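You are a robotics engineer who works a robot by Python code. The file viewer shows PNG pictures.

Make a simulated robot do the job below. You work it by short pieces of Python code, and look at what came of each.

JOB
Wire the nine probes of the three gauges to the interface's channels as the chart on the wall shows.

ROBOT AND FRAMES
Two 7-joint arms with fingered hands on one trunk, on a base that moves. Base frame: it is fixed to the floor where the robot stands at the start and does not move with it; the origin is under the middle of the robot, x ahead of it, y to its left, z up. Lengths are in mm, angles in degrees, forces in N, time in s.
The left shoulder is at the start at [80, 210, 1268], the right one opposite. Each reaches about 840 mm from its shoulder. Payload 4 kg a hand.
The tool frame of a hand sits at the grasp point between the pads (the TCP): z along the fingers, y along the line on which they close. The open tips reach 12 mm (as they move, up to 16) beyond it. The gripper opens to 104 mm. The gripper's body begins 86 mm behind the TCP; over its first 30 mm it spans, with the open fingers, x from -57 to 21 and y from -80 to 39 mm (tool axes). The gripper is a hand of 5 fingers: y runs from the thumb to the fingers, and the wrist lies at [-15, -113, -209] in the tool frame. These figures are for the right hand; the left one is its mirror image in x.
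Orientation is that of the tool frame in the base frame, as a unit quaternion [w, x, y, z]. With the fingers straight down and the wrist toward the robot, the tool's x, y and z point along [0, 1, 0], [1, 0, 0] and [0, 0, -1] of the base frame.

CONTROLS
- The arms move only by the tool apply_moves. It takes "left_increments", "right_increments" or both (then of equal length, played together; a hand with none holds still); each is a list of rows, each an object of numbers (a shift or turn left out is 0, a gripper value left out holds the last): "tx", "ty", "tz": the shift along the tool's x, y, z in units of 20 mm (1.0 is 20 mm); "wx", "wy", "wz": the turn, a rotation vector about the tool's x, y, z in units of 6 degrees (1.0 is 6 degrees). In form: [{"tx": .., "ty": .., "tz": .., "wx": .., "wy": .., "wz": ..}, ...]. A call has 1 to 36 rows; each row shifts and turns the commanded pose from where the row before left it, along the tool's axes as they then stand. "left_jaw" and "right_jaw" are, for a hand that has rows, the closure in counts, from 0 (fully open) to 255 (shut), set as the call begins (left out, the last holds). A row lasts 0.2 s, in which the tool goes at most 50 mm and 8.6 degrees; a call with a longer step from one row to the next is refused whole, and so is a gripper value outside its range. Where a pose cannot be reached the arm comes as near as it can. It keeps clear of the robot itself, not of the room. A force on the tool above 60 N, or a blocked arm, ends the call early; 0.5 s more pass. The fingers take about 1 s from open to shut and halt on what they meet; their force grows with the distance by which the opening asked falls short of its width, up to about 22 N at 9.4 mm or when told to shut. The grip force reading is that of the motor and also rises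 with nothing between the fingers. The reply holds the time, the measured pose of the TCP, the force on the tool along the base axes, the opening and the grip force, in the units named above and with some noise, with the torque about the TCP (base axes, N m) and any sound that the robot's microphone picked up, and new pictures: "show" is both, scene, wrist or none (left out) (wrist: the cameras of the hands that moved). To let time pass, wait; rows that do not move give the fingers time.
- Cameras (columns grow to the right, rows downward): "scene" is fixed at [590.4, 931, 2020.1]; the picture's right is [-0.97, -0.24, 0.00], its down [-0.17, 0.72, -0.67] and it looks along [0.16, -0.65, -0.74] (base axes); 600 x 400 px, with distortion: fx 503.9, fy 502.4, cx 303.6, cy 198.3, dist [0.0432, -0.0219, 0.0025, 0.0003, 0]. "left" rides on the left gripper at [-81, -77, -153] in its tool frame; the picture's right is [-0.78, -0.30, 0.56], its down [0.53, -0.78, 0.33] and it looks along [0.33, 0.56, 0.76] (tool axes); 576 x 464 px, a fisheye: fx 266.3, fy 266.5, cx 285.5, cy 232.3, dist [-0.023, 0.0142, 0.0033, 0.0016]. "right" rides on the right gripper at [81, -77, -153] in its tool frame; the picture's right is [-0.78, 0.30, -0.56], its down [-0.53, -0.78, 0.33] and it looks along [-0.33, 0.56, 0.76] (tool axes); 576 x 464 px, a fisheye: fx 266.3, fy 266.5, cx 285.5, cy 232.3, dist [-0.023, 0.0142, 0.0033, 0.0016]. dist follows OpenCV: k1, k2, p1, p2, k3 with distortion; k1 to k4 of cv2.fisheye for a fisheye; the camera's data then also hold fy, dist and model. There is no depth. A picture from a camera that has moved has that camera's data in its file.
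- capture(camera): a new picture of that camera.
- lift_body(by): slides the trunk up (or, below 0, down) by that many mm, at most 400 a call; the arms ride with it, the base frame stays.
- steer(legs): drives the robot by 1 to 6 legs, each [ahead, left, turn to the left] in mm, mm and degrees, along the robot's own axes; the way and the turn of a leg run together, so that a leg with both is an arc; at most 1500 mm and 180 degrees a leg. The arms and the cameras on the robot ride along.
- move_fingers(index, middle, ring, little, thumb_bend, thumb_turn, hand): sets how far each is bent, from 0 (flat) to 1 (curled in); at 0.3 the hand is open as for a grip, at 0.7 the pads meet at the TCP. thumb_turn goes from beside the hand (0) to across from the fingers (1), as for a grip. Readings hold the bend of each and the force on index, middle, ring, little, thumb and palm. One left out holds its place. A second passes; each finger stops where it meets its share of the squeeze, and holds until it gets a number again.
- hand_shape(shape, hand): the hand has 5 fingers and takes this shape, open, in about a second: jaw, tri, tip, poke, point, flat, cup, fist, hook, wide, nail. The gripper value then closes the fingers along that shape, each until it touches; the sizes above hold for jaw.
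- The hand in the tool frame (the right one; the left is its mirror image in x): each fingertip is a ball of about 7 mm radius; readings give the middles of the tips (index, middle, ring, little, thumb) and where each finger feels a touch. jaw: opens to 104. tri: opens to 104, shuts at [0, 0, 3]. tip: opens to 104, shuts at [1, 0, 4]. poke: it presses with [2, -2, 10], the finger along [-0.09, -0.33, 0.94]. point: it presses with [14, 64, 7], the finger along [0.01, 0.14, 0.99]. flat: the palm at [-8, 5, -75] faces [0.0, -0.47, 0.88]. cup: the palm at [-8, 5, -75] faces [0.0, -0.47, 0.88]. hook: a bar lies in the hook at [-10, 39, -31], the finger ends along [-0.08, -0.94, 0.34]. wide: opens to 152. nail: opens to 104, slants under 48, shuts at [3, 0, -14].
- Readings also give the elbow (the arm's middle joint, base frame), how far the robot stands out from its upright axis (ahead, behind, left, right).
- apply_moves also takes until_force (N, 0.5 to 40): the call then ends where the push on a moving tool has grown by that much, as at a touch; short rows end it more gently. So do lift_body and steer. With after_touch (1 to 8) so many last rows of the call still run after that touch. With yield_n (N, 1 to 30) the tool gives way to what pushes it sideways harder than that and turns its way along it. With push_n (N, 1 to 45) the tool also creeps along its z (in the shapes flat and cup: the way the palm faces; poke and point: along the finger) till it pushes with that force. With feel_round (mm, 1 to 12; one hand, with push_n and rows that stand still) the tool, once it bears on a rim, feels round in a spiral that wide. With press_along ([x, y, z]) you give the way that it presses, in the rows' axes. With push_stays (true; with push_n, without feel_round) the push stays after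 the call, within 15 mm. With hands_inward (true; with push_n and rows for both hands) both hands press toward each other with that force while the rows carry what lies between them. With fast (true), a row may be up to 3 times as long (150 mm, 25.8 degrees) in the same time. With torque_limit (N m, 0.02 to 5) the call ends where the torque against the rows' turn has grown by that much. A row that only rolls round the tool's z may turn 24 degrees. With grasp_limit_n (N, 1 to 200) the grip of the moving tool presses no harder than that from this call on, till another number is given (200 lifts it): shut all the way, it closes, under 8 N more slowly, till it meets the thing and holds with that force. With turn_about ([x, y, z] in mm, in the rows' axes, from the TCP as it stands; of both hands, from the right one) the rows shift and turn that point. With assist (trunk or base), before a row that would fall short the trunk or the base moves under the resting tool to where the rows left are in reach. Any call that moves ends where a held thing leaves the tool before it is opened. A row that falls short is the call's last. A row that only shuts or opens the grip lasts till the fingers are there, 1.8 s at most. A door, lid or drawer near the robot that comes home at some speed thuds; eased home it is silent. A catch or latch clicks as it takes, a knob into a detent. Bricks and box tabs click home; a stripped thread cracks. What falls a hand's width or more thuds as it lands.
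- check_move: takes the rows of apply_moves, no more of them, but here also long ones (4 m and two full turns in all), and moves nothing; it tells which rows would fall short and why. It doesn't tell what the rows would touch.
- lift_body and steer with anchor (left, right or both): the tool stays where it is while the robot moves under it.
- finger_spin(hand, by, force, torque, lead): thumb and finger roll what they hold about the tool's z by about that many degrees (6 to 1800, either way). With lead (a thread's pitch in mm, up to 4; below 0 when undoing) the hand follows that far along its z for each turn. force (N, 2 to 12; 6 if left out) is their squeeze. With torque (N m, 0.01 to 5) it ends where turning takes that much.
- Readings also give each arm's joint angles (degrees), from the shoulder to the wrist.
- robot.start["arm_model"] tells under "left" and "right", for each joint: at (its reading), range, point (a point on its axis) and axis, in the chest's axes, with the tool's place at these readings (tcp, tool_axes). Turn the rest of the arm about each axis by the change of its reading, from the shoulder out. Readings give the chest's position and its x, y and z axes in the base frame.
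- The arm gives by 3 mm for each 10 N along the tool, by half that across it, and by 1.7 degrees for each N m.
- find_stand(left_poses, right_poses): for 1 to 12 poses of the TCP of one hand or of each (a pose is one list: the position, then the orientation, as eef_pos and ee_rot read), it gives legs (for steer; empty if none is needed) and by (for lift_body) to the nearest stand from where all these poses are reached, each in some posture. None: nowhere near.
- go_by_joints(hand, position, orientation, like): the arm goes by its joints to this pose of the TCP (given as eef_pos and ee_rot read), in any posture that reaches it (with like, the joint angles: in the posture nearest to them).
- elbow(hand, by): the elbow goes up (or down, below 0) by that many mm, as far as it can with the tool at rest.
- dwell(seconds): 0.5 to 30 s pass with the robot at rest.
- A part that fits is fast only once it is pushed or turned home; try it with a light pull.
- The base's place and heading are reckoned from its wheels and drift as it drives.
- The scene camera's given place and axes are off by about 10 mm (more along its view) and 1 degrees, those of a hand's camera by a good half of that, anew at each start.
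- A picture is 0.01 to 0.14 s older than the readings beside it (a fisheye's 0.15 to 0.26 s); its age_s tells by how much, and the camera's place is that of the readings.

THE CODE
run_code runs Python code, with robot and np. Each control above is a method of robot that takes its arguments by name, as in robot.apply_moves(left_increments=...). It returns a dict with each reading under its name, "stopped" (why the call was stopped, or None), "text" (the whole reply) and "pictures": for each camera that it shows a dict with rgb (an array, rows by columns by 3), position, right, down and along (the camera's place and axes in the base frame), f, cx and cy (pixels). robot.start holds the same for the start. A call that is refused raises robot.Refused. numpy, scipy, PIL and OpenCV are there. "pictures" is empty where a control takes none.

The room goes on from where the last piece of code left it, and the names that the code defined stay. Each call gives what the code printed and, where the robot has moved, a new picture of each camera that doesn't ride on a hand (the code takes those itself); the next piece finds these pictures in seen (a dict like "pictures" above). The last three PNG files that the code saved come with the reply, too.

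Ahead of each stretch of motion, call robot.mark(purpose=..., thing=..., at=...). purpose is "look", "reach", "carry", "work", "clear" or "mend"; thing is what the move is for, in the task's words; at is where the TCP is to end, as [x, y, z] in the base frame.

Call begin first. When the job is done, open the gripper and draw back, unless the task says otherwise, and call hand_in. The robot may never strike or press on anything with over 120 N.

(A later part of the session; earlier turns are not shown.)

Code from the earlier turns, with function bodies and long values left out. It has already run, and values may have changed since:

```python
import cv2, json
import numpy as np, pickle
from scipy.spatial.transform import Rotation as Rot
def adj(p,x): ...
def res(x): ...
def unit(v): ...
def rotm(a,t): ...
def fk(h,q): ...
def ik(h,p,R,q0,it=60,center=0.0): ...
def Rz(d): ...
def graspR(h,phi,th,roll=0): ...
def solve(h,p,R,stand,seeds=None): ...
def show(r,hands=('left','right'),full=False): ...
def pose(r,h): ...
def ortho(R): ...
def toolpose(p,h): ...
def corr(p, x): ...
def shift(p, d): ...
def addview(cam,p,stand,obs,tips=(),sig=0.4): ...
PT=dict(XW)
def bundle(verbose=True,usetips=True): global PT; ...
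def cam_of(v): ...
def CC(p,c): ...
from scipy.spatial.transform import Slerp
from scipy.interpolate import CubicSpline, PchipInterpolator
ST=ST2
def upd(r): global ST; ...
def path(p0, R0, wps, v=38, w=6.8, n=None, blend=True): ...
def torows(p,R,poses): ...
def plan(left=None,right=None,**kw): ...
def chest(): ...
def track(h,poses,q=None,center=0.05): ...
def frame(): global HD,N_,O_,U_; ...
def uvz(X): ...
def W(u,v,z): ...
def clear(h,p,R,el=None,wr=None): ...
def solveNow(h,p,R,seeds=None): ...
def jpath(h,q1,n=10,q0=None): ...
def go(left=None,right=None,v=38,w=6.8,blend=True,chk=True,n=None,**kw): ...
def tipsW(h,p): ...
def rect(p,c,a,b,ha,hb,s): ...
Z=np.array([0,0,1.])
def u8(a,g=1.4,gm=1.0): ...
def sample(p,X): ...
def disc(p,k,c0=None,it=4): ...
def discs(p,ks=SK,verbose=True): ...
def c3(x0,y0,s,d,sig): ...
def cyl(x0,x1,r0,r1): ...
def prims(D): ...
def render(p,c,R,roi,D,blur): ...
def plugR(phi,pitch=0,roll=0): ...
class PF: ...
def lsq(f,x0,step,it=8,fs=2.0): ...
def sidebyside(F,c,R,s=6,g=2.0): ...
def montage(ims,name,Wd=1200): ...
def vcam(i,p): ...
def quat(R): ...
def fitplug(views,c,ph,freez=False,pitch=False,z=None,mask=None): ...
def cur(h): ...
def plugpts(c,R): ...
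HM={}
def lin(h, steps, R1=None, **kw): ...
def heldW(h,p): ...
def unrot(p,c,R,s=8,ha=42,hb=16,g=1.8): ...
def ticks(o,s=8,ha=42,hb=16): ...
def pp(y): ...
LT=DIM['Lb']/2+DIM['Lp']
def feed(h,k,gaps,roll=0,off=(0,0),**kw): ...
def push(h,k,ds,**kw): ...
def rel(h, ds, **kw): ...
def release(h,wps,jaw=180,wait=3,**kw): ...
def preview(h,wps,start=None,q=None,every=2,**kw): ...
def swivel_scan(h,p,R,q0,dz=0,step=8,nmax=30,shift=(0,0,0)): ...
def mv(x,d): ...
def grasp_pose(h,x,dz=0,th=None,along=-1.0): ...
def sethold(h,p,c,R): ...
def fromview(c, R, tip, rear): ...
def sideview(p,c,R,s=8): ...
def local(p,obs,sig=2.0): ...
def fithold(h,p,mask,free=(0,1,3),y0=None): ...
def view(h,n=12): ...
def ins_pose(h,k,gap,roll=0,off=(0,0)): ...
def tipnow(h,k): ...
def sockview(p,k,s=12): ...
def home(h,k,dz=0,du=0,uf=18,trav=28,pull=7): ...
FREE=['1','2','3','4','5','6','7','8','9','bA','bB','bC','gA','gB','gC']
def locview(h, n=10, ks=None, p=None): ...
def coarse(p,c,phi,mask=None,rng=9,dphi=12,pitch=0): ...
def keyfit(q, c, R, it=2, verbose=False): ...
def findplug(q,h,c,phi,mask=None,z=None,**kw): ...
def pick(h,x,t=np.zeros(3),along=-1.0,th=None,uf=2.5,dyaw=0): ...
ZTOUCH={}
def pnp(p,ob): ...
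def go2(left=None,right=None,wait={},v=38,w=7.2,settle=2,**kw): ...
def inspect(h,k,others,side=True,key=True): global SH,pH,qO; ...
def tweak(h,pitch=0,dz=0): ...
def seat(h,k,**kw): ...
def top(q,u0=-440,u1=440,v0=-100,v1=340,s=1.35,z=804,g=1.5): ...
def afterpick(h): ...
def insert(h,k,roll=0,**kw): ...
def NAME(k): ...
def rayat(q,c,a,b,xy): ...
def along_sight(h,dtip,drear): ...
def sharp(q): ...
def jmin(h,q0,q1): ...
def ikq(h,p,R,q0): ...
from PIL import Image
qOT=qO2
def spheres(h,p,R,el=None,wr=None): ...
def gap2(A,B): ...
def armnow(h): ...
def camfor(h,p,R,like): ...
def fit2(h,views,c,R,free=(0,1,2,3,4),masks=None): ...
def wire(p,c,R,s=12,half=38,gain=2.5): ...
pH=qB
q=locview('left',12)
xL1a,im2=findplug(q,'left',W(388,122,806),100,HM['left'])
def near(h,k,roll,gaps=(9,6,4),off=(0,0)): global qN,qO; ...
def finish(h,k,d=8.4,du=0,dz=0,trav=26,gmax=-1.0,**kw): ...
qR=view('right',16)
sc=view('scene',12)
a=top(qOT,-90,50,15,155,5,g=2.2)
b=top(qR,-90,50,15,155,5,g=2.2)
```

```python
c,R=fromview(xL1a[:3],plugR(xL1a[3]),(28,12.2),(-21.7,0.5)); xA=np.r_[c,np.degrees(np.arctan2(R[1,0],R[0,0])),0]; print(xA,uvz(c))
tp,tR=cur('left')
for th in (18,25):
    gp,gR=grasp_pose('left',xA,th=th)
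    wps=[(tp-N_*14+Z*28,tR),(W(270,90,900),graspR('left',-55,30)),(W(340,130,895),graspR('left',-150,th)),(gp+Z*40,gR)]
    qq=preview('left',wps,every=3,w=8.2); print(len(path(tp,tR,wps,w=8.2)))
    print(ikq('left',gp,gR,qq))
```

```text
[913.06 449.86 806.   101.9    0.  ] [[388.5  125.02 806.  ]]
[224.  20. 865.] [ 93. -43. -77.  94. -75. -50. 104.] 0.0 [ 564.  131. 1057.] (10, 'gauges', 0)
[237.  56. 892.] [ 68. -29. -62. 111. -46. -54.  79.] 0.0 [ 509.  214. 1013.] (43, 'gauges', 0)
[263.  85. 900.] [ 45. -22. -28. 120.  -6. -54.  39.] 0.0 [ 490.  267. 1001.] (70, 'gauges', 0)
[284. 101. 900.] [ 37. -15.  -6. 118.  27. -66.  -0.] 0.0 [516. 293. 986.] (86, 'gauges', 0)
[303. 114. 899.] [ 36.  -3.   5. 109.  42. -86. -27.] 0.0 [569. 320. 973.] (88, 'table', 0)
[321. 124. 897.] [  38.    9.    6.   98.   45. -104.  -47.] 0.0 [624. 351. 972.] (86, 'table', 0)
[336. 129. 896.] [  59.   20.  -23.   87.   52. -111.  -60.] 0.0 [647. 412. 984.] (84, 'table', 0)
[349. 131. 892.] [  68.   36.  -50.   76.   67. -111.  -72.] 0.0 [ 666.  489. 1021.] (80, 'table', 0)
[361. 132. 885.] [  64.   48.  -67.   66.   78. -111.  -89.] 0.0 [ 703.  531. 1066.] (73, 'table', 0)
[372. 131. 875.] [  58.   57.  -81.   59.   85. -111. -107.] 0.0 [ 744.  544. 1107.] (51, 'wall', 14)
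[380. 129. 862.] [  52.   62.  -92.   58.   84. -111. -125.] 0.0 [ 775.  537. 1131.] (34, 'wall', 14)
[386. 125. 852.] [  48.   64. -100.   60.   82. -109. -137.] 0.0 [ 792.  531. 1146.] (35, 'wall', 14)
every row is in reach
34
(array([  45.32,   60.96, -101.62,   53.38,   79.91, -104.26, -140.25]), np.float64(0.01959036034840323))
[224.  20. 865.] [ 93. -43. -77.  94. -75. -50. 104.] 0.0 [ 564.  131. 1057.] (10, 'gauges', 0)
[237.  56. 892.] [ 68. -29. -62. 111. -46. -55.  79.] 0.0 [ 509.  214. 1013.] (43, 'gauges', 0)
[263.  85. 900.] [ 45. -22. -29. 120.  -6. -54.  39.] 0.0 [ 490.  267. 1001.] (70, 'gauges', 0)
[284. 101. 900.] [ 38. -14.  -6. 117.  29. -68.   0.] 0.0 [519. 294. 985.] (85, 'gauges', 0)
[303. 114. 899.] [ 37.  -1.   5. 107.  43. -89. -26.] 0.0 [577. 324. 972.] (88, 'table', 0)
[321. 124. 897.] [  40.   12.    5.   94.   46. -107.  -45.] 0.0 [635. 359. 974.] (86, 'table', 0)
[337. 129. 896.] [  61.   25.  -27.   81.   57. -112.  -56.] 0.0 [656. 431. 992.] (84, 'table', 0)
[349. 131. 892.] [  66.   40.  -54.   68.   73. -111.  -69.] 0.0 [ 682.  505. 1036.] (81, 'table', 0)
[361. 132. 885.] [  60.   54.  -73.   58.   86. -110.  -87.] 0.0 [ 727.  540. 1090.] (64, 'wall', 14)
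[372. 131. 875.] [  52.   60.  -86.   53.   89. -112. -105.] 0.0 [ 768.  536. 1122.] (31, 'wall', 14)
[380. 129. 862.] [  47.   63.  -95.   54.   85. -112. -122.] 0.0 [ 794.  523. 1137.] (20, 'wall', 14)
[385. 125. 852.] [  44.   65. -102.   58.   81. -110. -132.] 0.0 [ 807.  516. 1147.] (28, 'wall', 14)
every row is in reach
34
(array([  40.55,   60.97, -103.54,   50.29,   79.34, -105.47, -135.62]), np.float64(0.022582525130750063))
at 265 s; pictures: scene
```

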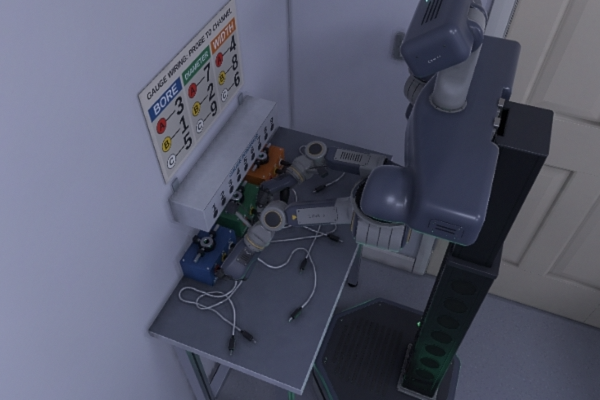

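```python
def path(p0,R0,wps,v=38,w=6.8,n=None,blend=True):
    ps=[p0]+[np.array(a,float) for a,b in wps]; Rs=[R0]+[b for a,b in wps]
    L=[max(np.linalg.norm(ps[i+1]-ps[i])/v,np.degrees(Rot.from_matrix(Rs[i].T@Rs[i+1]).magnitude())/w,1e-3) for i in range(len(ps)-1)]
    s=np.r_[0,np.cumsum(L)]
    fp=PchipInterpolator(s,np.array(ps)) if blend and len(ps)>2 else (lambda t:np.array([np.interp(t,s,np.array(ps)[:,k]) for k in range(3)]).T)
    sl=Slerp(s,Rot.from_matrix(np.array(Rs)))
    N=n or max(1,int(np.ceil(s[-1]+ (1.5 if s[-1]>2 else 0))))
    while True:
        wt=np.ones(N)
        if N>=4: wt[0]=wt[-1]=0.45
        if N>=7: wt[1]=wt[-2]=0.85
        t=np.clip(np.cumsum(wt)/wt.sum()*s[-1],0,s[-1]); P_=fp(t); R_=sl(t).as_matrix()
        out=list(zip(P_,R_)); rows=torows(p0,R0,out)
        if max(np.linalg.norm([r['tx'],r['ty'],r['tz']]) for r in rows)*20<(49 if w<=8.5 else 70) and max(np.linalg.norm([r['wx'],r['wy'],r['wz']]) for r in rows)*6<(8.5 if w<=8.5 else 14): return out
        N+=1
gp,gR=grasp_pose('left',xA,th=18)
wps=[(tp-N_*14+Z*28,tR),(W(270,90,900),graspR('left',-55,30)),(W(340,135,895),graspR('left',-150,18)),(gp+Z*40,gR)]
print(len(path(tp,tR,wps,w=9.5)))
robot.mark(purpose='reach',thing='free plug of the BORE probe B lead',at=gp.tolist())
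r=go2(left=wps,wait={'left':3},w=9.5,settle=2,left_jaw=185,fast=True)
q=locview('left',12)
Image.fromarray(u8(q['rgb'],1.5,0.8)).resize((1152,928),Image.LANCZOS).save('b.png')
x,im=findplug(q,'left',xA,xA[3],HM['left']); montage([im],'a.png')
```

```text
30
t 274.9 stopped None
left pos [910.2, 447.7, 851.3] F [-0.7, 0.4, -0.9] w 31.3 gf 0.1 ff [0.0, 0.0, 0.0, 0.1, 0.0, 0.0] q [47.9, 68.3, -106.7, 62.1, 88.5, -105.0, -135.6] elb [799.1, 536.8, 1167.1]
    [] rows 35
   err left [-2.42  0.51 -0.19] [ 0.11  0.19 -0.19]
  span front-rear 39.0
plug [912.4  448.34 806.   100.87] [386.92 125.49 806.  ]
at 275 s; pictures: scene, b.png, a.png
```

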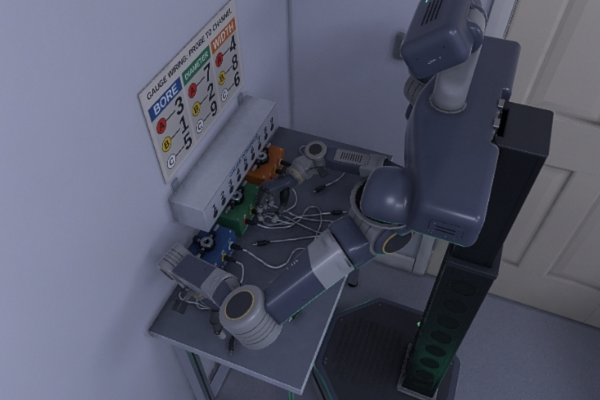

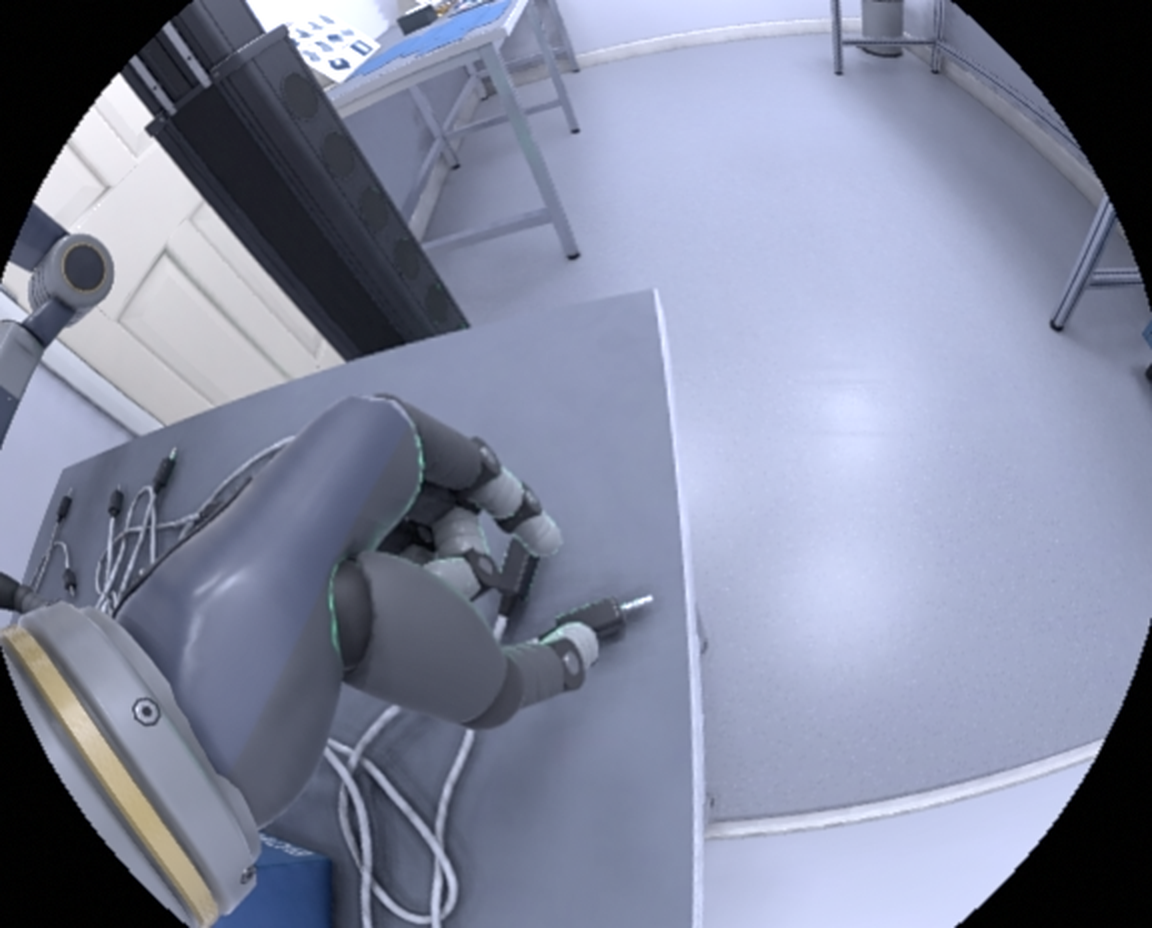

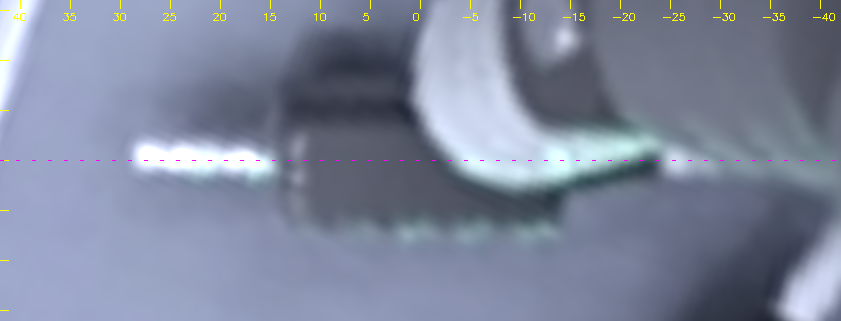

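```python
Image.fromarray(top(q,200,400,-50,150,4.5,g=1.4)).save('b.png')
r=pick('left',x,q['t'],th=18)
def afterpick(h,th=35):
    p=view(h); tp,tR=toolpose(p['src'],h); cs,sn=np.cos(np.radians(th)),np.sin(np.radians(th)); ax=tR@np.array([cs*(1 if h=='right' else -1),0,sn]); ph=np.degrees(np.arctan2(ax[1],ax[0]))
    c=tp+tR@np.array([0,-1,7.0]); c[2]=ZTOUCH[h]-6.0; c,ph=coarse(p,c,ph,HM[h+'C'],rng=4,dphi=10); sethold(h,p['src'],c,plugR(ph))
    return ticks(unrot(p,c,plugR(ph),s=10),10)
im=afterpick('left',18); montage([im],'a.png'); print(ST['left_fingertips'])
```

```text
t 277.8 stopped stopped in row 11 (left hand): the force on the tool changed by as much as was asked; the commanded pose now lies on the row's line, as far along as the tool got
left pos [912.2, 444.6, 812.8] F [0.4, -0.9, -0.2] w 31.9 gf 0.1 ff [0.1, 0.1, 0.0, 0.0, 0.0, 0.0] q [44.7, 64.6, -108.5, 55.2, 86.9, -100.7, -139.3] elb [804.8, 521.2, 1150.8]
   tcp [913.39 445.76 812.18] last aim [912.4  445.68 807.06]
   touch height over aim 0.11272031013731976
t 280.5 stopped None
left pos [912.2, 444.6, 812.7] F [-0.3, 0.3, 0.4] w 9.8 gf 22.0 ff [19.9, 0.0, 0.0, 0.0, 19.9, 0.1] q [44.7, 64.5, -108.5, 55.1, 86.9, -100.7, -139.3] elb [804.8, 521.2, 1150.8]
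   touch [[-1.3, 6.0, 2.5], None, None, None, [0.5, -5.8, 2.0]] tcp [913.45 445.86 812.09]
hold [-0.4   1.49  6.34] [-0.95 -0.07  0.3 ]
[[-1.1, 10.0, 4.0], [8.1, -1.7, -57.7], [25.3, -6.8, -64.9], [37.4, -5.5, -69.8], [0.6, -10.2, 2.0]]
at 281 s; pictures: scene, b.png, a.png
```

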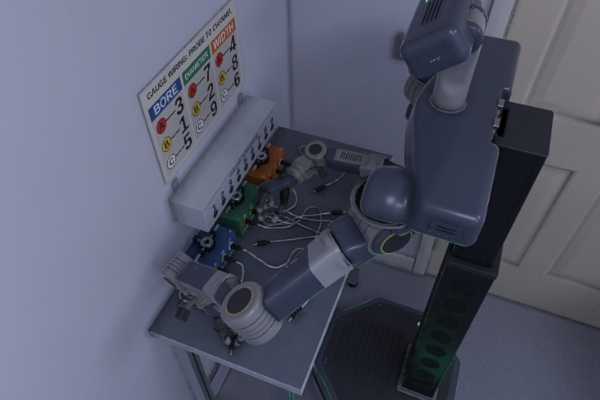

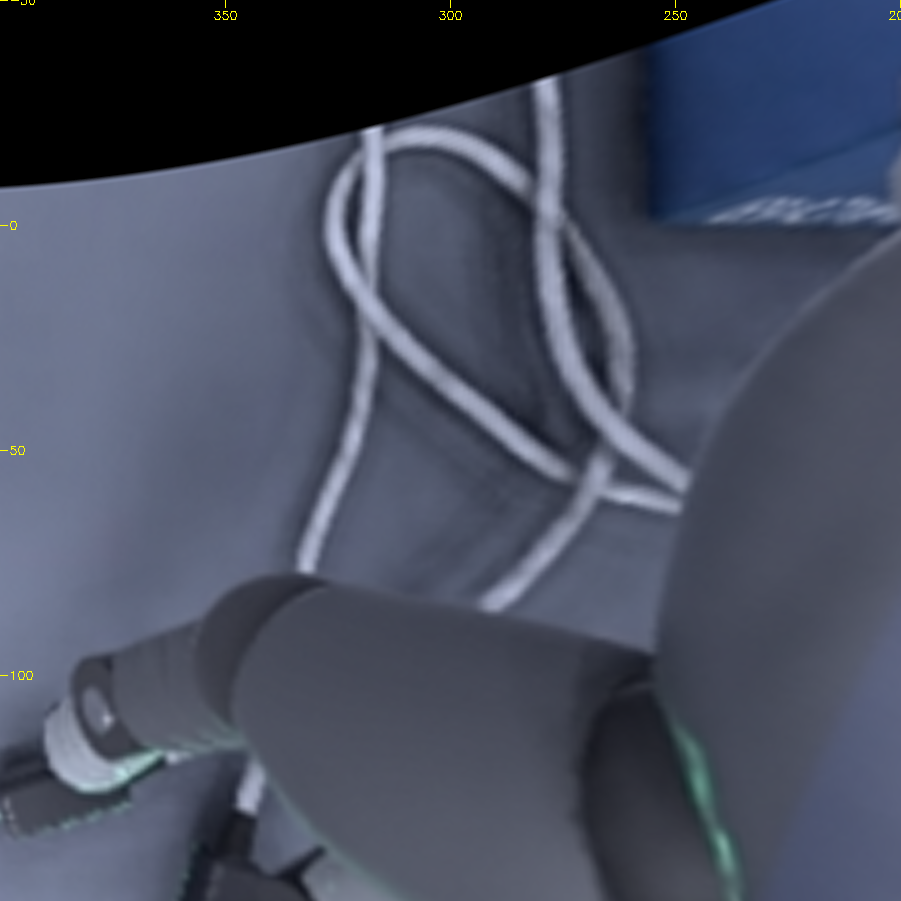

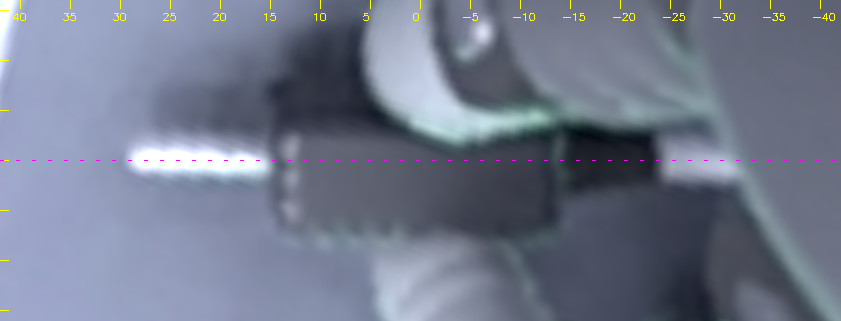

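```python
SH=np.zeros(3); tp,tR=cur('left')
for roll in (10,20):
    pe,Re=ins_pose('left','1',14,roll)
    wps=[(tp+Z*25,tR),(W(385,148,875),graspR('left',-215,18)),(W(350,155,925),graspR('left',-145,18,5)),(W(280,135,990),graspR('left',-75,18,roll)),(W(200,90,1032),graspR('left',-18,18,roll)),(pe,Re)]
    qq=preview('left',wps,every=3,w=9.0); print(len(path(tp,tR,wps,w=9.0)))
```

```text
[385. 124. 831.] [  46.   66. -107.   57.   87. -103. -139.] 0.0 [ 804.  525. 1155.] (19, 'table', 0)
[385. 136. 862.] [  54.   65.  -99.   59.   92. -106. -123.] 0.0 [ 774.  551. 1151.] (42, 'wall', 14)
[384. 149. 880.] [  65.   63.  -93.   64.   97. -104. -103.] 0.0 [ 727.  576. 1139.] (68, 'table', 0)
[374. 154. 898.] [ 77.  61. -89.  74.  98. -97. -80.] 0.0 [ 673.  590. 1125.] (86, 'table', 0)
[357. 156. 916.] [ 89.  57. -89.  88.  94. -87. -55.] 0.0 [ 615.  590. 1108.] (103, 'table', 0)
[338. 153. 938.] [100.  54. -91. 102.  85. -78. -26.] 0.0 [ 568.  580. 1096.] (125, 'table', 0)
[312. 146. 964.] [ 103.   70. -104.  117.   77.  -56.   16.] 0.0 [ 555.  619. 1176.] (128, 'iface', 1)
[282. 136. 989.] [  96.   69. -102.  130.   51.  -66.   67.] 0.0 [ 589.  621. 1170.] (114, 'iface', 1)
[ 248.  122. 1012.] [ 73.  64. -95. 134.  36. -96. 108.] 0.0 [ 691.  592. 1140.] (101, 'iface', 1)
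[ 209.   97. 1030.] [  43.   86.  -96.  124.   58. -106.  160.] 0.0 [ 832.  528. 1252.] (83, 'iface', 1)
[ 182.   58. 1035.] [  31.   85.  -92.  108.   64. -113.  170.] 5.4 [ 867.  474. 1245.] (49, 'iface', 0)
[ 176.   43. 1035.] [  28.   85.  -91.  102.   65. -113.  170.] 9.2 [ 873.  461. 1248.] (35, 'iface', 0)
left hand would fall short: row 31 (row 31: joint 6, 7 at its end (1 is at the shoulder); short by 6.0 mm and 2.0 degrees; another posture of the arm reaches the last pose; with assist the robot looks for a place from which the rows are in reach)
31
[385. 124. 831.] [  46.   66. -107.   57.   87. -103. -139.] 0.0 [ 804.  525. 1155.] (20, 'table', 0)
[385. 136. 862.] [  54.   65.  -99.   59.   92. -106. -123.] 0.0 [ 774.  551. 1151.] (42, 'wall', 14)
[384. 149. 880.] [  65.   63.  -93.   64.   97. -104. -103.] 0.0 [ 726.  576. 1139.] (68, 'table', 0)
[374. 154. 898.] [ 77.  61. -89.  74.  98. -97. -80.] 0.0 [ 673.  590. 1125.] (86, 'table', 0)
[357. 156. 917.] [ 90.  57. -89.  88.  94. -87. -55.] 0.0 [ 614.  590. 1108.] (104, 'table', 0)
[338. 153. 939.] [ 98.  55. -90. 101.  85. -79. -24.] 0.0 [ 577.  584. 1101.] (124, 'table', 0)
[312. 146. 964.] [ 99.  57. -92. 114.  73. -76.  14.] 0.0 [ 572.  589. 1108.] (124, 'iface', 2)
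[282. 136. 988.] [ 91.  60. -91. 123.  60. -82.  58.] 0.0 [ 610.  600. 1124.] (112, 'iface', 1)
[ 248.  122. 1011.] [ 76.  62. -88. 129.  49. -95. 101.] 0.0 [ 678.  592. 1132.] (100, 'iface', 1)
[ 209.   97. 1030.] [  52.   73.  -87.  125.   54. -108.  147.] 0.0 [ 790.  553. 1182.] (83, 'iface', 1)
[ 177.   43. 1035.] [  34.   79.  -85.  106.   63. -111.  169.] 0.0 [ 854.  489. 1216.] (35, 'iface', 0)
every row is in reach
31
at 281 s; pictures: scene
```

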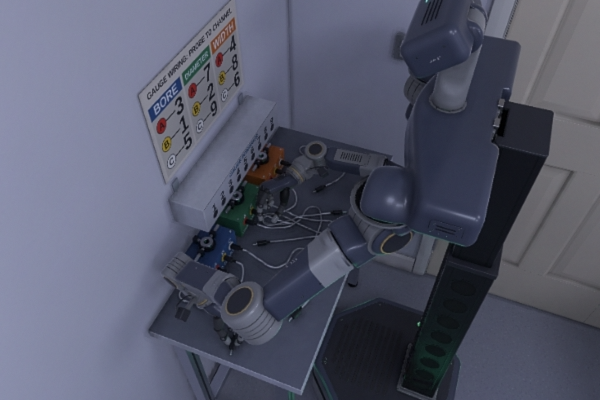

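```python
for roll in (10,20,30,40):
    for dz in (0,100):
        pe,Re=ins_pose('left','1',-18,roll)
        res=swivel_scan('left',pe,Re,np.array([34,79,-85,106,63,-111,169.]),dz=dz)
        if not res: print(roll,dz,'none'); continue
        m=[round(x[0]) for x in res]; i=int(np.argmax(m)); print(roll,dz,m,res[i][1].round(),res[i][2].round(),clear('left',pe,Re))
```

```text
10 0 [-75, -71, -68, -64, -60, -56, -51, -47, -42, -37, -32, -28, -22, -17, -12, -7, -5, -4, -2, -1, -1, -2, -2, -2, -2, -2, -1, 0, 2, 3, 1, -3, -6, -8, -11, -13, -15, -16, -18, -19, -19, -20, -20, -20, -20, -19, -18, -18, -17, -16, -14, -13, -11, -10, -8, -6, -4, -1, 1, 4, 7] [ -54.   47.   44.   96.  -68. -108.   83.] [ 688.  147. 1058.] (3, 'iface', 0)
10 100 [-70, -67, -64, -62, -59, -56, -53, -50, -46, -42, -38, -34, -30, -26, -21, -16, -12, -9, -9, -10, -10, -10, -9, -9, -8, -7, -5, -4, -2, 0, 3, 5, 6, 3, 1, -1, -2, -3, -4, -5, -5, -5, -5, -4, -4, -3, -3, -2, -1, 0, 1, 2, 3, 4, 5, 7, 8, 10, 12, 14, 16] [-59.  35.  51.  91. -58. -99.  95.] [ 651.  185. 1119.] (3, 'iface', 0)
20 0 [-66, -63, -59, -55, -51, -47, -43, -39, -34, -30, -25, -20, -15, -11, -10, -8, -7, -5, -2, 1, 1, 1, 0, 0, 1, 1, 2, 3, 4, 6, 6, 3, 0, -3, -6, -9, -11, -12, -14, -15, -16, -17, -17, -17, -17, -17, -17, -16, -15, -14, -13, -12, -11, -9, -8, -6, -4, -2, 1, 4, 7] [ -53.   50.   50.   99.  -62. -108.   79.] [ 697.  137. 1071.] (3, 'iface', 0)
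20 100 [-60, -58, -56, -54, -51, -49, -46, -43, -40, -37, -33, -29, -25, -21, -17, -12, -7, -7, -8, -8, -8, -8, -7, -6, -5, -4, -2, -1, 1, 4, 6, 9, 12, 9, 7, 5, 3, 2, 1, 0, 0, -1, -1, -1, -1, 0, 0, 1, 1, 2, 3, 3, 4, 5, 6, 7, 9, 10, 12, 14, 16] [-57.  36.  56.  95. -50. -99.  90.] [ 657.  180. 1123.] (3, 'iface', 0)
30 0 [-56, -53, -49, -46, -42, -38, -34, -30, -26, -22, -17, -14, -13, -11, -10, -8, -6, -4, -1, 2, 5, 5, 4, 4, 4, 5, 6, 7, 8, 9, 11, 9, 5, 2, -1, -4, -6, -8, -10, -11, -12, -13, -14, -14, -15, -15, -15, -14, -14, -13, -13, -12, -11, -10, -8, -7, -5, -3, 0, 2, 5] [  39.   77.  -81.  102.   64. -103.  161.] [ 837.  509. 1202.] (3, 'iface', 0)
30 100 [-49, -47, -45, -44, -42, -40, -38, -35, -33, -30, -27, -24, -20, -17, -12, -8, -4, -4, -4, -4, -4, -4, -3, -2, -1, 0, 2, 4, 6, 8, 11, 14, 16, 15, 13, 11, 9, 7, 6, 5, 4, 3, 3, 3, 3, 3, 3, 3, 3, 4, 4, 5, 5, 6, 7, 8, 9, 10, 11, 13, 15] [ 41.  59. -87.  98.  45. -97. 156.] [ 802.  498. 1218.] (3, 'iface', 0)
40 0 [-45, -42, -38, -35, -31, -28, -24, -21, -17, -14, -13, -12, -11, -9, -8, -6, -4, -1, 2, 5, 8, 11, 10, 10, 10, 10, 11, 12, 13, 14, 16, 15, 11, 7, 4, 2, -1, -3, -5, -7, -8, -10, -11, -11, -12, -12, -13, -13, -13, -13, -12, -12, -11, -10, -9, -8, -6, -4, -2, 0, 3] [ 46.  73. -79. 103.  67. -97. 156.] [ 811.  532. 1181.] (3, 'iface', 0)
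40 100 [-36, -35, -33, -32, -30, -29, -27, -26, -24, -22, -20, -17, -15, -11, -8, -4, 0, 4, 3, 2, 2, 3, 4, 4, 6, 7, 9, 11, 13, 15, 17, 20, 23, 21, 19, 16, 14, 12, 11, 9, 8, 8, 7, 6, 6, 6, 6, 5, 5, 5, 5, 6, 6, 6, 7, 7, 8, 9, 10, 11, 13] [ 49.  55. -84.  99.  48. -91. 149.] [ 771.  515. 1200.] (3, 'iface', 0)
at 281 s; pictures: none, as the robot has not moved
```

```python
def chk(h,wps):
    p0,R0=cur(h); return robot.check_move(**{h+'_increments':torows(p0,R0,wps)})['text'].split('\n')[0][:500]
roll=30
pe,Re=ins_pose('left','1',14,roll)
wps=[(tp+Z*25,tR),(W(385,148,875),graspR('left',-215,18)),(W(350,155,925),graspR('left',-145,18,8)),(W(280,135,990),graspR('left',-75,18,22)),(W(200,90,1032),graspR('left',-18,18,roll)),(pe,Re)]
print(chk('left',wps+[ins_pose('left','1',-24,roll)]))
def best(h,k,th,roll,dz,seed):
    R=graspR(h,HD,th,roll); p=PT[k]-N_*12+Z*6
    res=swivel_scan(h,p,R,np.array(seed,float),dz=dz,nmax=40)
    if not res: return None
    m=np.array([x[0] for x in res]); out=[]
    for i in range(1,len(m)-1):
        if m[i]>=m[i-1] and m[i]>m[i+1] and m[i]>3: out.append((round(m[i]),res[i][1].round().astype(int).tolist(),uvz(res[i][2])[0].round().astype(int).tolist()))
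    return sorted(out,reverse=True)[:2]
for k in '234':
    for th in (25,35):
        for roll_ in (5,18):
            for dz in (0,100): print('L',k,th,roll_,dz,best('left',k,th,roll_,dz,[-54,47,44,96,-68,-108,83]))
```

```text
every row is in reach
L 2 25 5 0 [(29, [-78, 60, 70, 96, -90, -84, 89], [-15, 388, 1115]), (27, [-80, 95, 104, 96, -128, -51, 101], [-58, 390, 1301])]
L 2 25 5 100 [(31, [-76, 85, 115, 90, -125, -41, 110], [-56, 371, 1355]), (29, [-78, 41, 69, 90, -74, -84, 102], [48, 402, 1141])]
L 2 25 18 0 [(31, [-75, 64, 74, 102, -80, -84, 82], [-24, 374, 1136]), (30, [-77, 94, 99, 102, -105, -54, 83], [-57, 376, 1296])]
L 2 25 18 100 [(33, [-74, 85, 112, 97, -97, -42, 86], [-54, 361, 1351]), (30, [-77, 43, 74, 97, -61, -83, 95], [40, 396, 1149])]
L 2 35 5 0 [(27, [-80, 46, 62, 101, -80, -87, 98], [31, 404, 1056]), (24, [-83, 99, 111, 101, -139, -36, 117], [-56, 407, 1324])]
L 2 35 5 100 [(27, [-80, 84, 120, 93, -132, -31, 125], [-59, 391, 1352]), (27, [-80, 28, 59, 93, -66, -86, 115], [107, 416, 1102])]
L 2 35 18 0 [(29, [-78, 49, 66, 107, -69, -86, 94], [18, 396, 1071]), (26, [-81, 97, 106, 107, -107, -39, 92], [-58, 400, 1313])]
L 2 35 18 100 [(28, [-77, 25, 60, 100, -50, -87, 113], [119, 412, 1097]), (28, [-78, 86, 119, 100, -97, -28, 94], [-58, 377, 1362])]
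L 3 25 5 0 [(27, [-80, 62, 69, 89, -93, -86, 96], [-21, 396, 1124]), (26, [-81, 98, 108, 89, -138, -53, 113], [-56, 396, 1321])]
L 3 25 5 100 [(29, [-78, 86, 116, 83, -132, -46, 119], [-58, 380, 1359]), (28, [-79, 45, 66, 83, -78, -86, 108], [34, 402, 1154])]
L 3 25 18 0 [(29, [-78, 65, 72, 96, -83, -85, 90], [-29, 388, 1141]), (27, [-80, 97, 103, 96, -115, -53, 95], [-56, 391, 1315])]
L 3 25 18 100 [(31, [-76, 88, 115, 91, -109, -41, 99], [-57, 370, 1371]), (28, [-79, 46, 72, 91, -65, -84, 102], [30, 402, 1158])]
L 3 35 5 0 [(26, [-81, 49, 60, 94, -84, -89, 105], [20, 408, 1067]), (21, [-86, 96, 109, 94, -140, -44, 124], [-59, 423, 1309])]
L 3 35 5 100 [(27, [-80, 33, 56, 87, -70, -88, 120], [86, 413, 1114]), (24, [-83, 83, 117, 87, -136, -39, 132], [-60, 407, 1344])]
L 3 35 18 0 [(26, [-81, 51, 64, 101, -73, -87, 101], [11, 406, 1078]), (23, [-84, 99, 108, 101, -120, -39, 107], [-56, 413, 1328])]
L 3 35 18 100 [(27, [-78, 30, 56, 95, -55, -88, 119], [100, 411, 1106]), (26, [-80, 89, 121, 95, -115, -29, 113], [-59, 388, 1377])]
L 4 25 5 0 [(26, [-81, 64, 68, 82, -96, -88, 104], [-27, 399, 1136]), (25, [-82, 95, 106, 82, -137, -60, 118], [-59, 404, 1305])]
L 4 25 5 100 [(28, [-79, 49, 65, 76, -81, -87, 114], [20, 399, 1168]), (27, [-80, 84, 113, 76, -133, -54, 125], [-58, 390, 1348])]
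L 4 25 18 0 [(27, [-80, 67, 71, 90, -86, -86, 98], [-33, 398, 1148]), (25, [-82, 97, 103, 90, -120, -56, 105], [-57, 402, 1314])]
L 4 25 18 100 [(29, [-78, 88, 115, 85, -116, -45, 111], [-58, 382, 1372]), (27, [-78, 46, 64, 85, -66, -88, 110], [32, 399, 1156])]
L 4 35 5 0 [(25, [-82, 52, 58, 86, -87, -90, 111], [9, 409, 1080]), (19, [-88, 93, 107, 86, -141, -52, 129], [-60, 431, 1296])]
L 4 35 5 100 [(26, [-80, 38, 53, 79, -74, -89, 125], [65, 408, 1128]), (22, [-85, 82, 115, 79, -138, -46, 138], [-59, 416, 1336])]
L 4 35 18 0 [(24, [-83, 54, 62, 94, -77, -88, 108], [2, 411, 1087]), (22, [-85, 102, 112, 94, -132, -41, 121], [-53, 419, 1342])]
L 4 35 18 100 [(27, [-79, 34, 53, 88, -59, -88, 124], [81, 408, 1117]), (25, [-82, 89, 120, 88, -125, -34, 126], [-60, 400, 1376])]
at 281 s; pictures: scene
```

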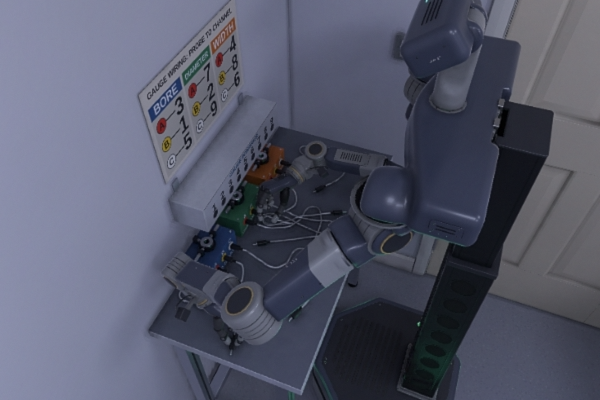

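```python
robot.mark(purpose='carry',thing='BORE probe B lead to '+NAME('1'),at=pe.tolist())
r=go2(left=wps,w=8.9,settle=3,fast=True)
inspect('left','1',['1','2','3'])
Image.fromarray(u8(pH['rgb'],1.2,0.9)).resize((1152,928),Image.LANCZOS).save('b.png')
Image.fromarray(u8(qO['rgb'],1.5,0.8)).resize((1152,928),Image.LANCZOS).save('c.png')
```

```text
t 287.8 stopped None
left pos [967.2, 228.8, 1036.6] F [-0.2, 0.3, -0.7] w 9.8 gf 22.4 ff [20.2, 0.1, 0.0, 0.0, 20.1, 0.1] q [40.7, 72.8, -79.0, 109.4, 61.6, -108.3, 164.0] elb [827.7, 514.8, 1181.9]
    [] rows 35
   err left [ 0.31 -1.51  2.03] [ 0.06 -0.06 -0.3 ]
[] hold change [ 1.98 -0.6   0.    3.52  0.    0.  ]
  span front-rear 39.2
   key-vs-model [-0.63 -1.13 -0.  ] -11.4
hold [-2.24  0.75  6.93] [-0.95 -0.01  0.31]
tip [-0.69 11.65  1.53]
right ['1', '2', '3', '4', '5', '6'] local shift n,u,z [ 1.08 -0.43 -0.01] res [-0.06  0.02  0.04 -0.13  0.01 -0.06  0.01  0.01 -0.03  0.06 -0.    0.03]
at 288 s; pictures: scene, a.png, b.png, c.png
```

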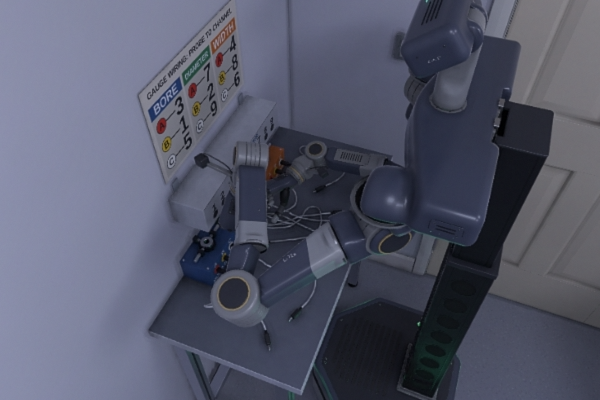

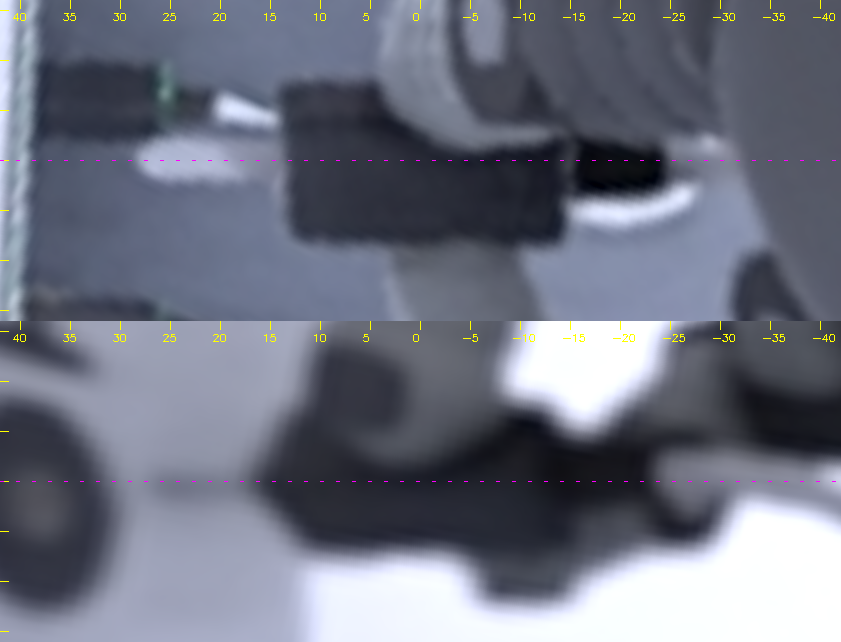

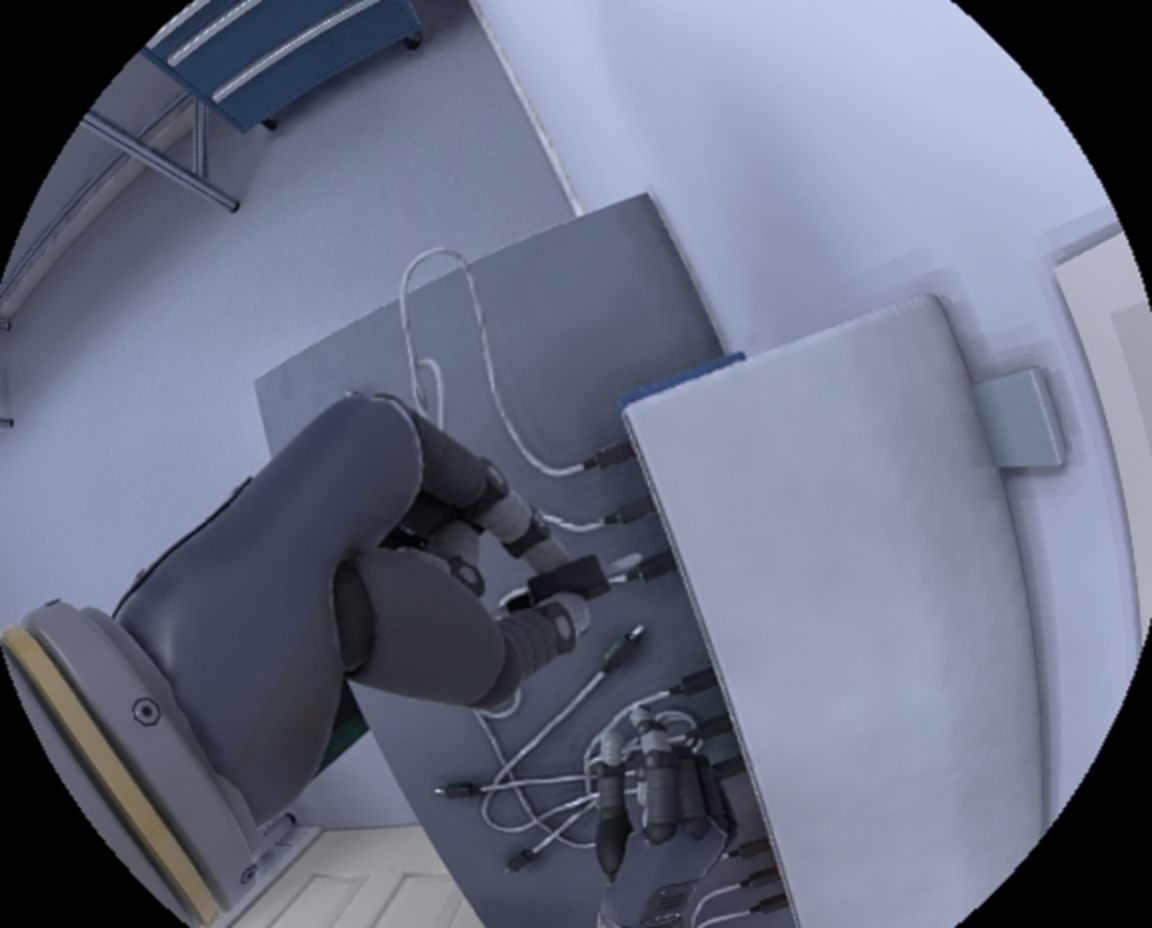

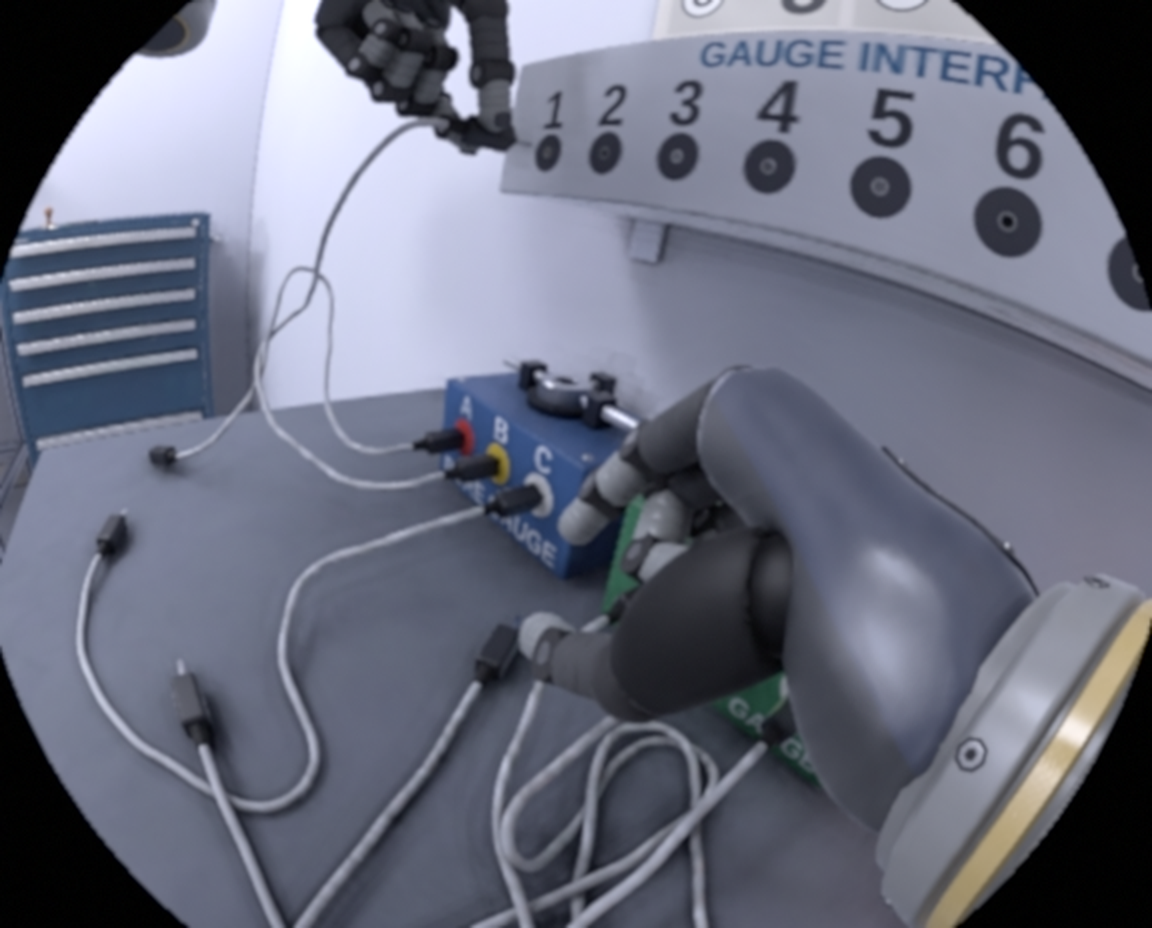

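```python
def plugviews(p,ks,s=8):
    return [ticks(unrot(p,PT[k]-N_*14.8,plugR(HD),s=s,g=2.0,hb=14),s) for k in ks]
ims=[u8(rect(pH,PT[k]-N_*14.8,-N_,U_,30,14,10),2.2,0.8).copy() for k in ('bA','bB','bC','gA')]
for im in ims:
    cv2.line(im,(0,140),(600,140),(255,0,255),1)
    for a in (-13.3,-23.5): cv2.line(im,(int(300-a*10),100),(int(300-a*10),180),(0,255,0),1)
Image.fromarray(np.vstack([np.hstack(ims[:2]),np.hstack(ims[2:])])).save('a.png')
print(uvz(pH['position']),uvz(qO['position']))
```

```text
[[ 202.45   -1.23 1218.18]] [[-60.66 176.94 989.7 ]]
at 288 s; pictures: a.png
```

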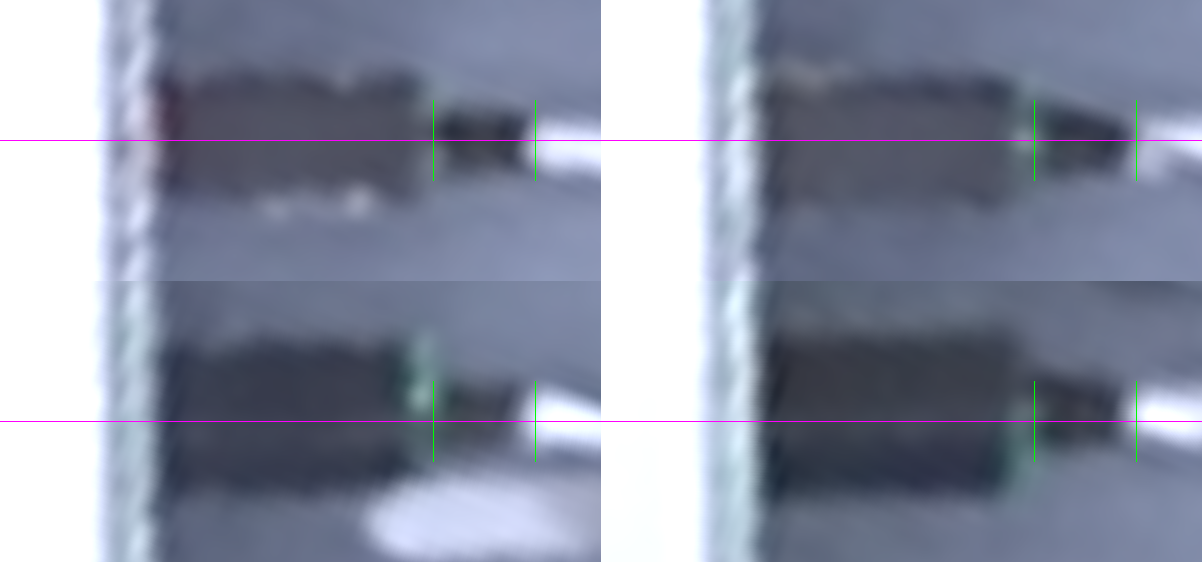

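```python
SH=N_*0.3+U_*0.2-Z*0.4
near('left','1',30)
```

```text
t 289.2 stopped None
left pos [974.5, 231.7, 1033.9] F [0.2, 0.3, 0.3] w 9.8 gf 21.6 ff [20.2, 0.1, 0.0, 0.0, 20.1, 0.0] q [42.3, 73.0, -80.9, 109.7, 59.7, -105.1, 160.9] elb [821.4, 518.6, 1182.8]
   tcp [ 973.54  230.92 1035.24] last aim [ 977.04  230.69 1034.35]
   tip (u,gap,z) [-0.1   7.49  0.9 ] F n,u,z [0.16 0.32 0.3 ] []
right ['1', '2', '3', '4', '5', '6'] local shift n,u,z [ 1.13 -0.52 -0.03] res [-0.07 -0.03  0.07 -0.11 -0.01 -0.03  0.01  0.03 -0.04  0.06  0.    0.02]
at 289 s; pictures: scene, a.png
```

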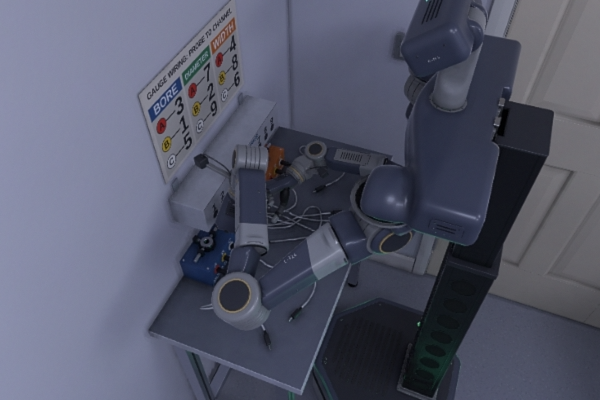

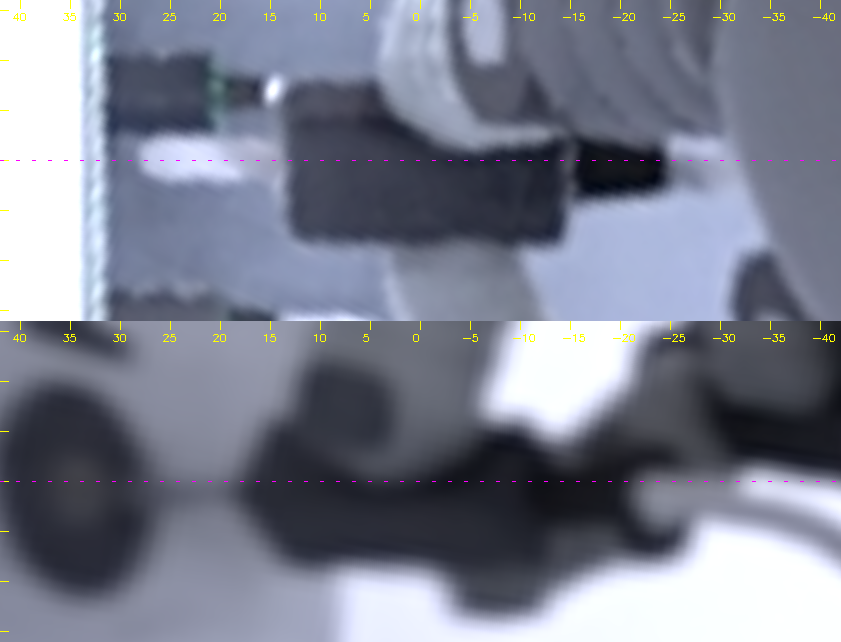

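```python
print(cur('left')[0],tipnow('left','1'))
qN=view('left',16); c,R=heldW('left',qN['src']); qO=locview('right',24); print(uvz(c),uvz(c+R[:,0]*LT))
def gplugs(p,ks):
    ims=[u8(rect(p,PT[k]-N_*14.8,-N_,U_,21,8,10),2.2,0.8).copy() for k in ks]
    ims=[u8(rect(p,PT[k]-N_*30,-N_,U_,14,10,10),2.2,0.8).copy() for k in ks]
    for im in ims:
        cv2.line(im,(0,100),(280,100),(255,0,255),1)
        for a in (1.9,-8.3): cv2.line(im,(int(140-a*10),60),(int(140-a*10),140),(0,255,0),1)
    return np.hstack(ims)[:,:841]
montage([ticks(unrot(qN,c,R,s=10,g=2.5),10),sideview(qO,c-SH,plugR(HD),10),gplugs(qN,['bA','bB','bC'])],'a.png')
```

```text
[ 973.54  230.92 1035.24] [-0.1   7.49  0.9 ]
right ['1', '2', '3', '4', '5', '6'] local shift n,u,z [ 1.14 -0.52 -0.03] res [-0.07 -0.03  0.07 -0.11 -0.01 -0.03  0.01  0.03 -0.04  0.06  0.    0.02]
[[ 176.32   34.08 1029.71]] [[ 176.38    7.08 1029.73]]
at 289 s; pictures: a.png
```

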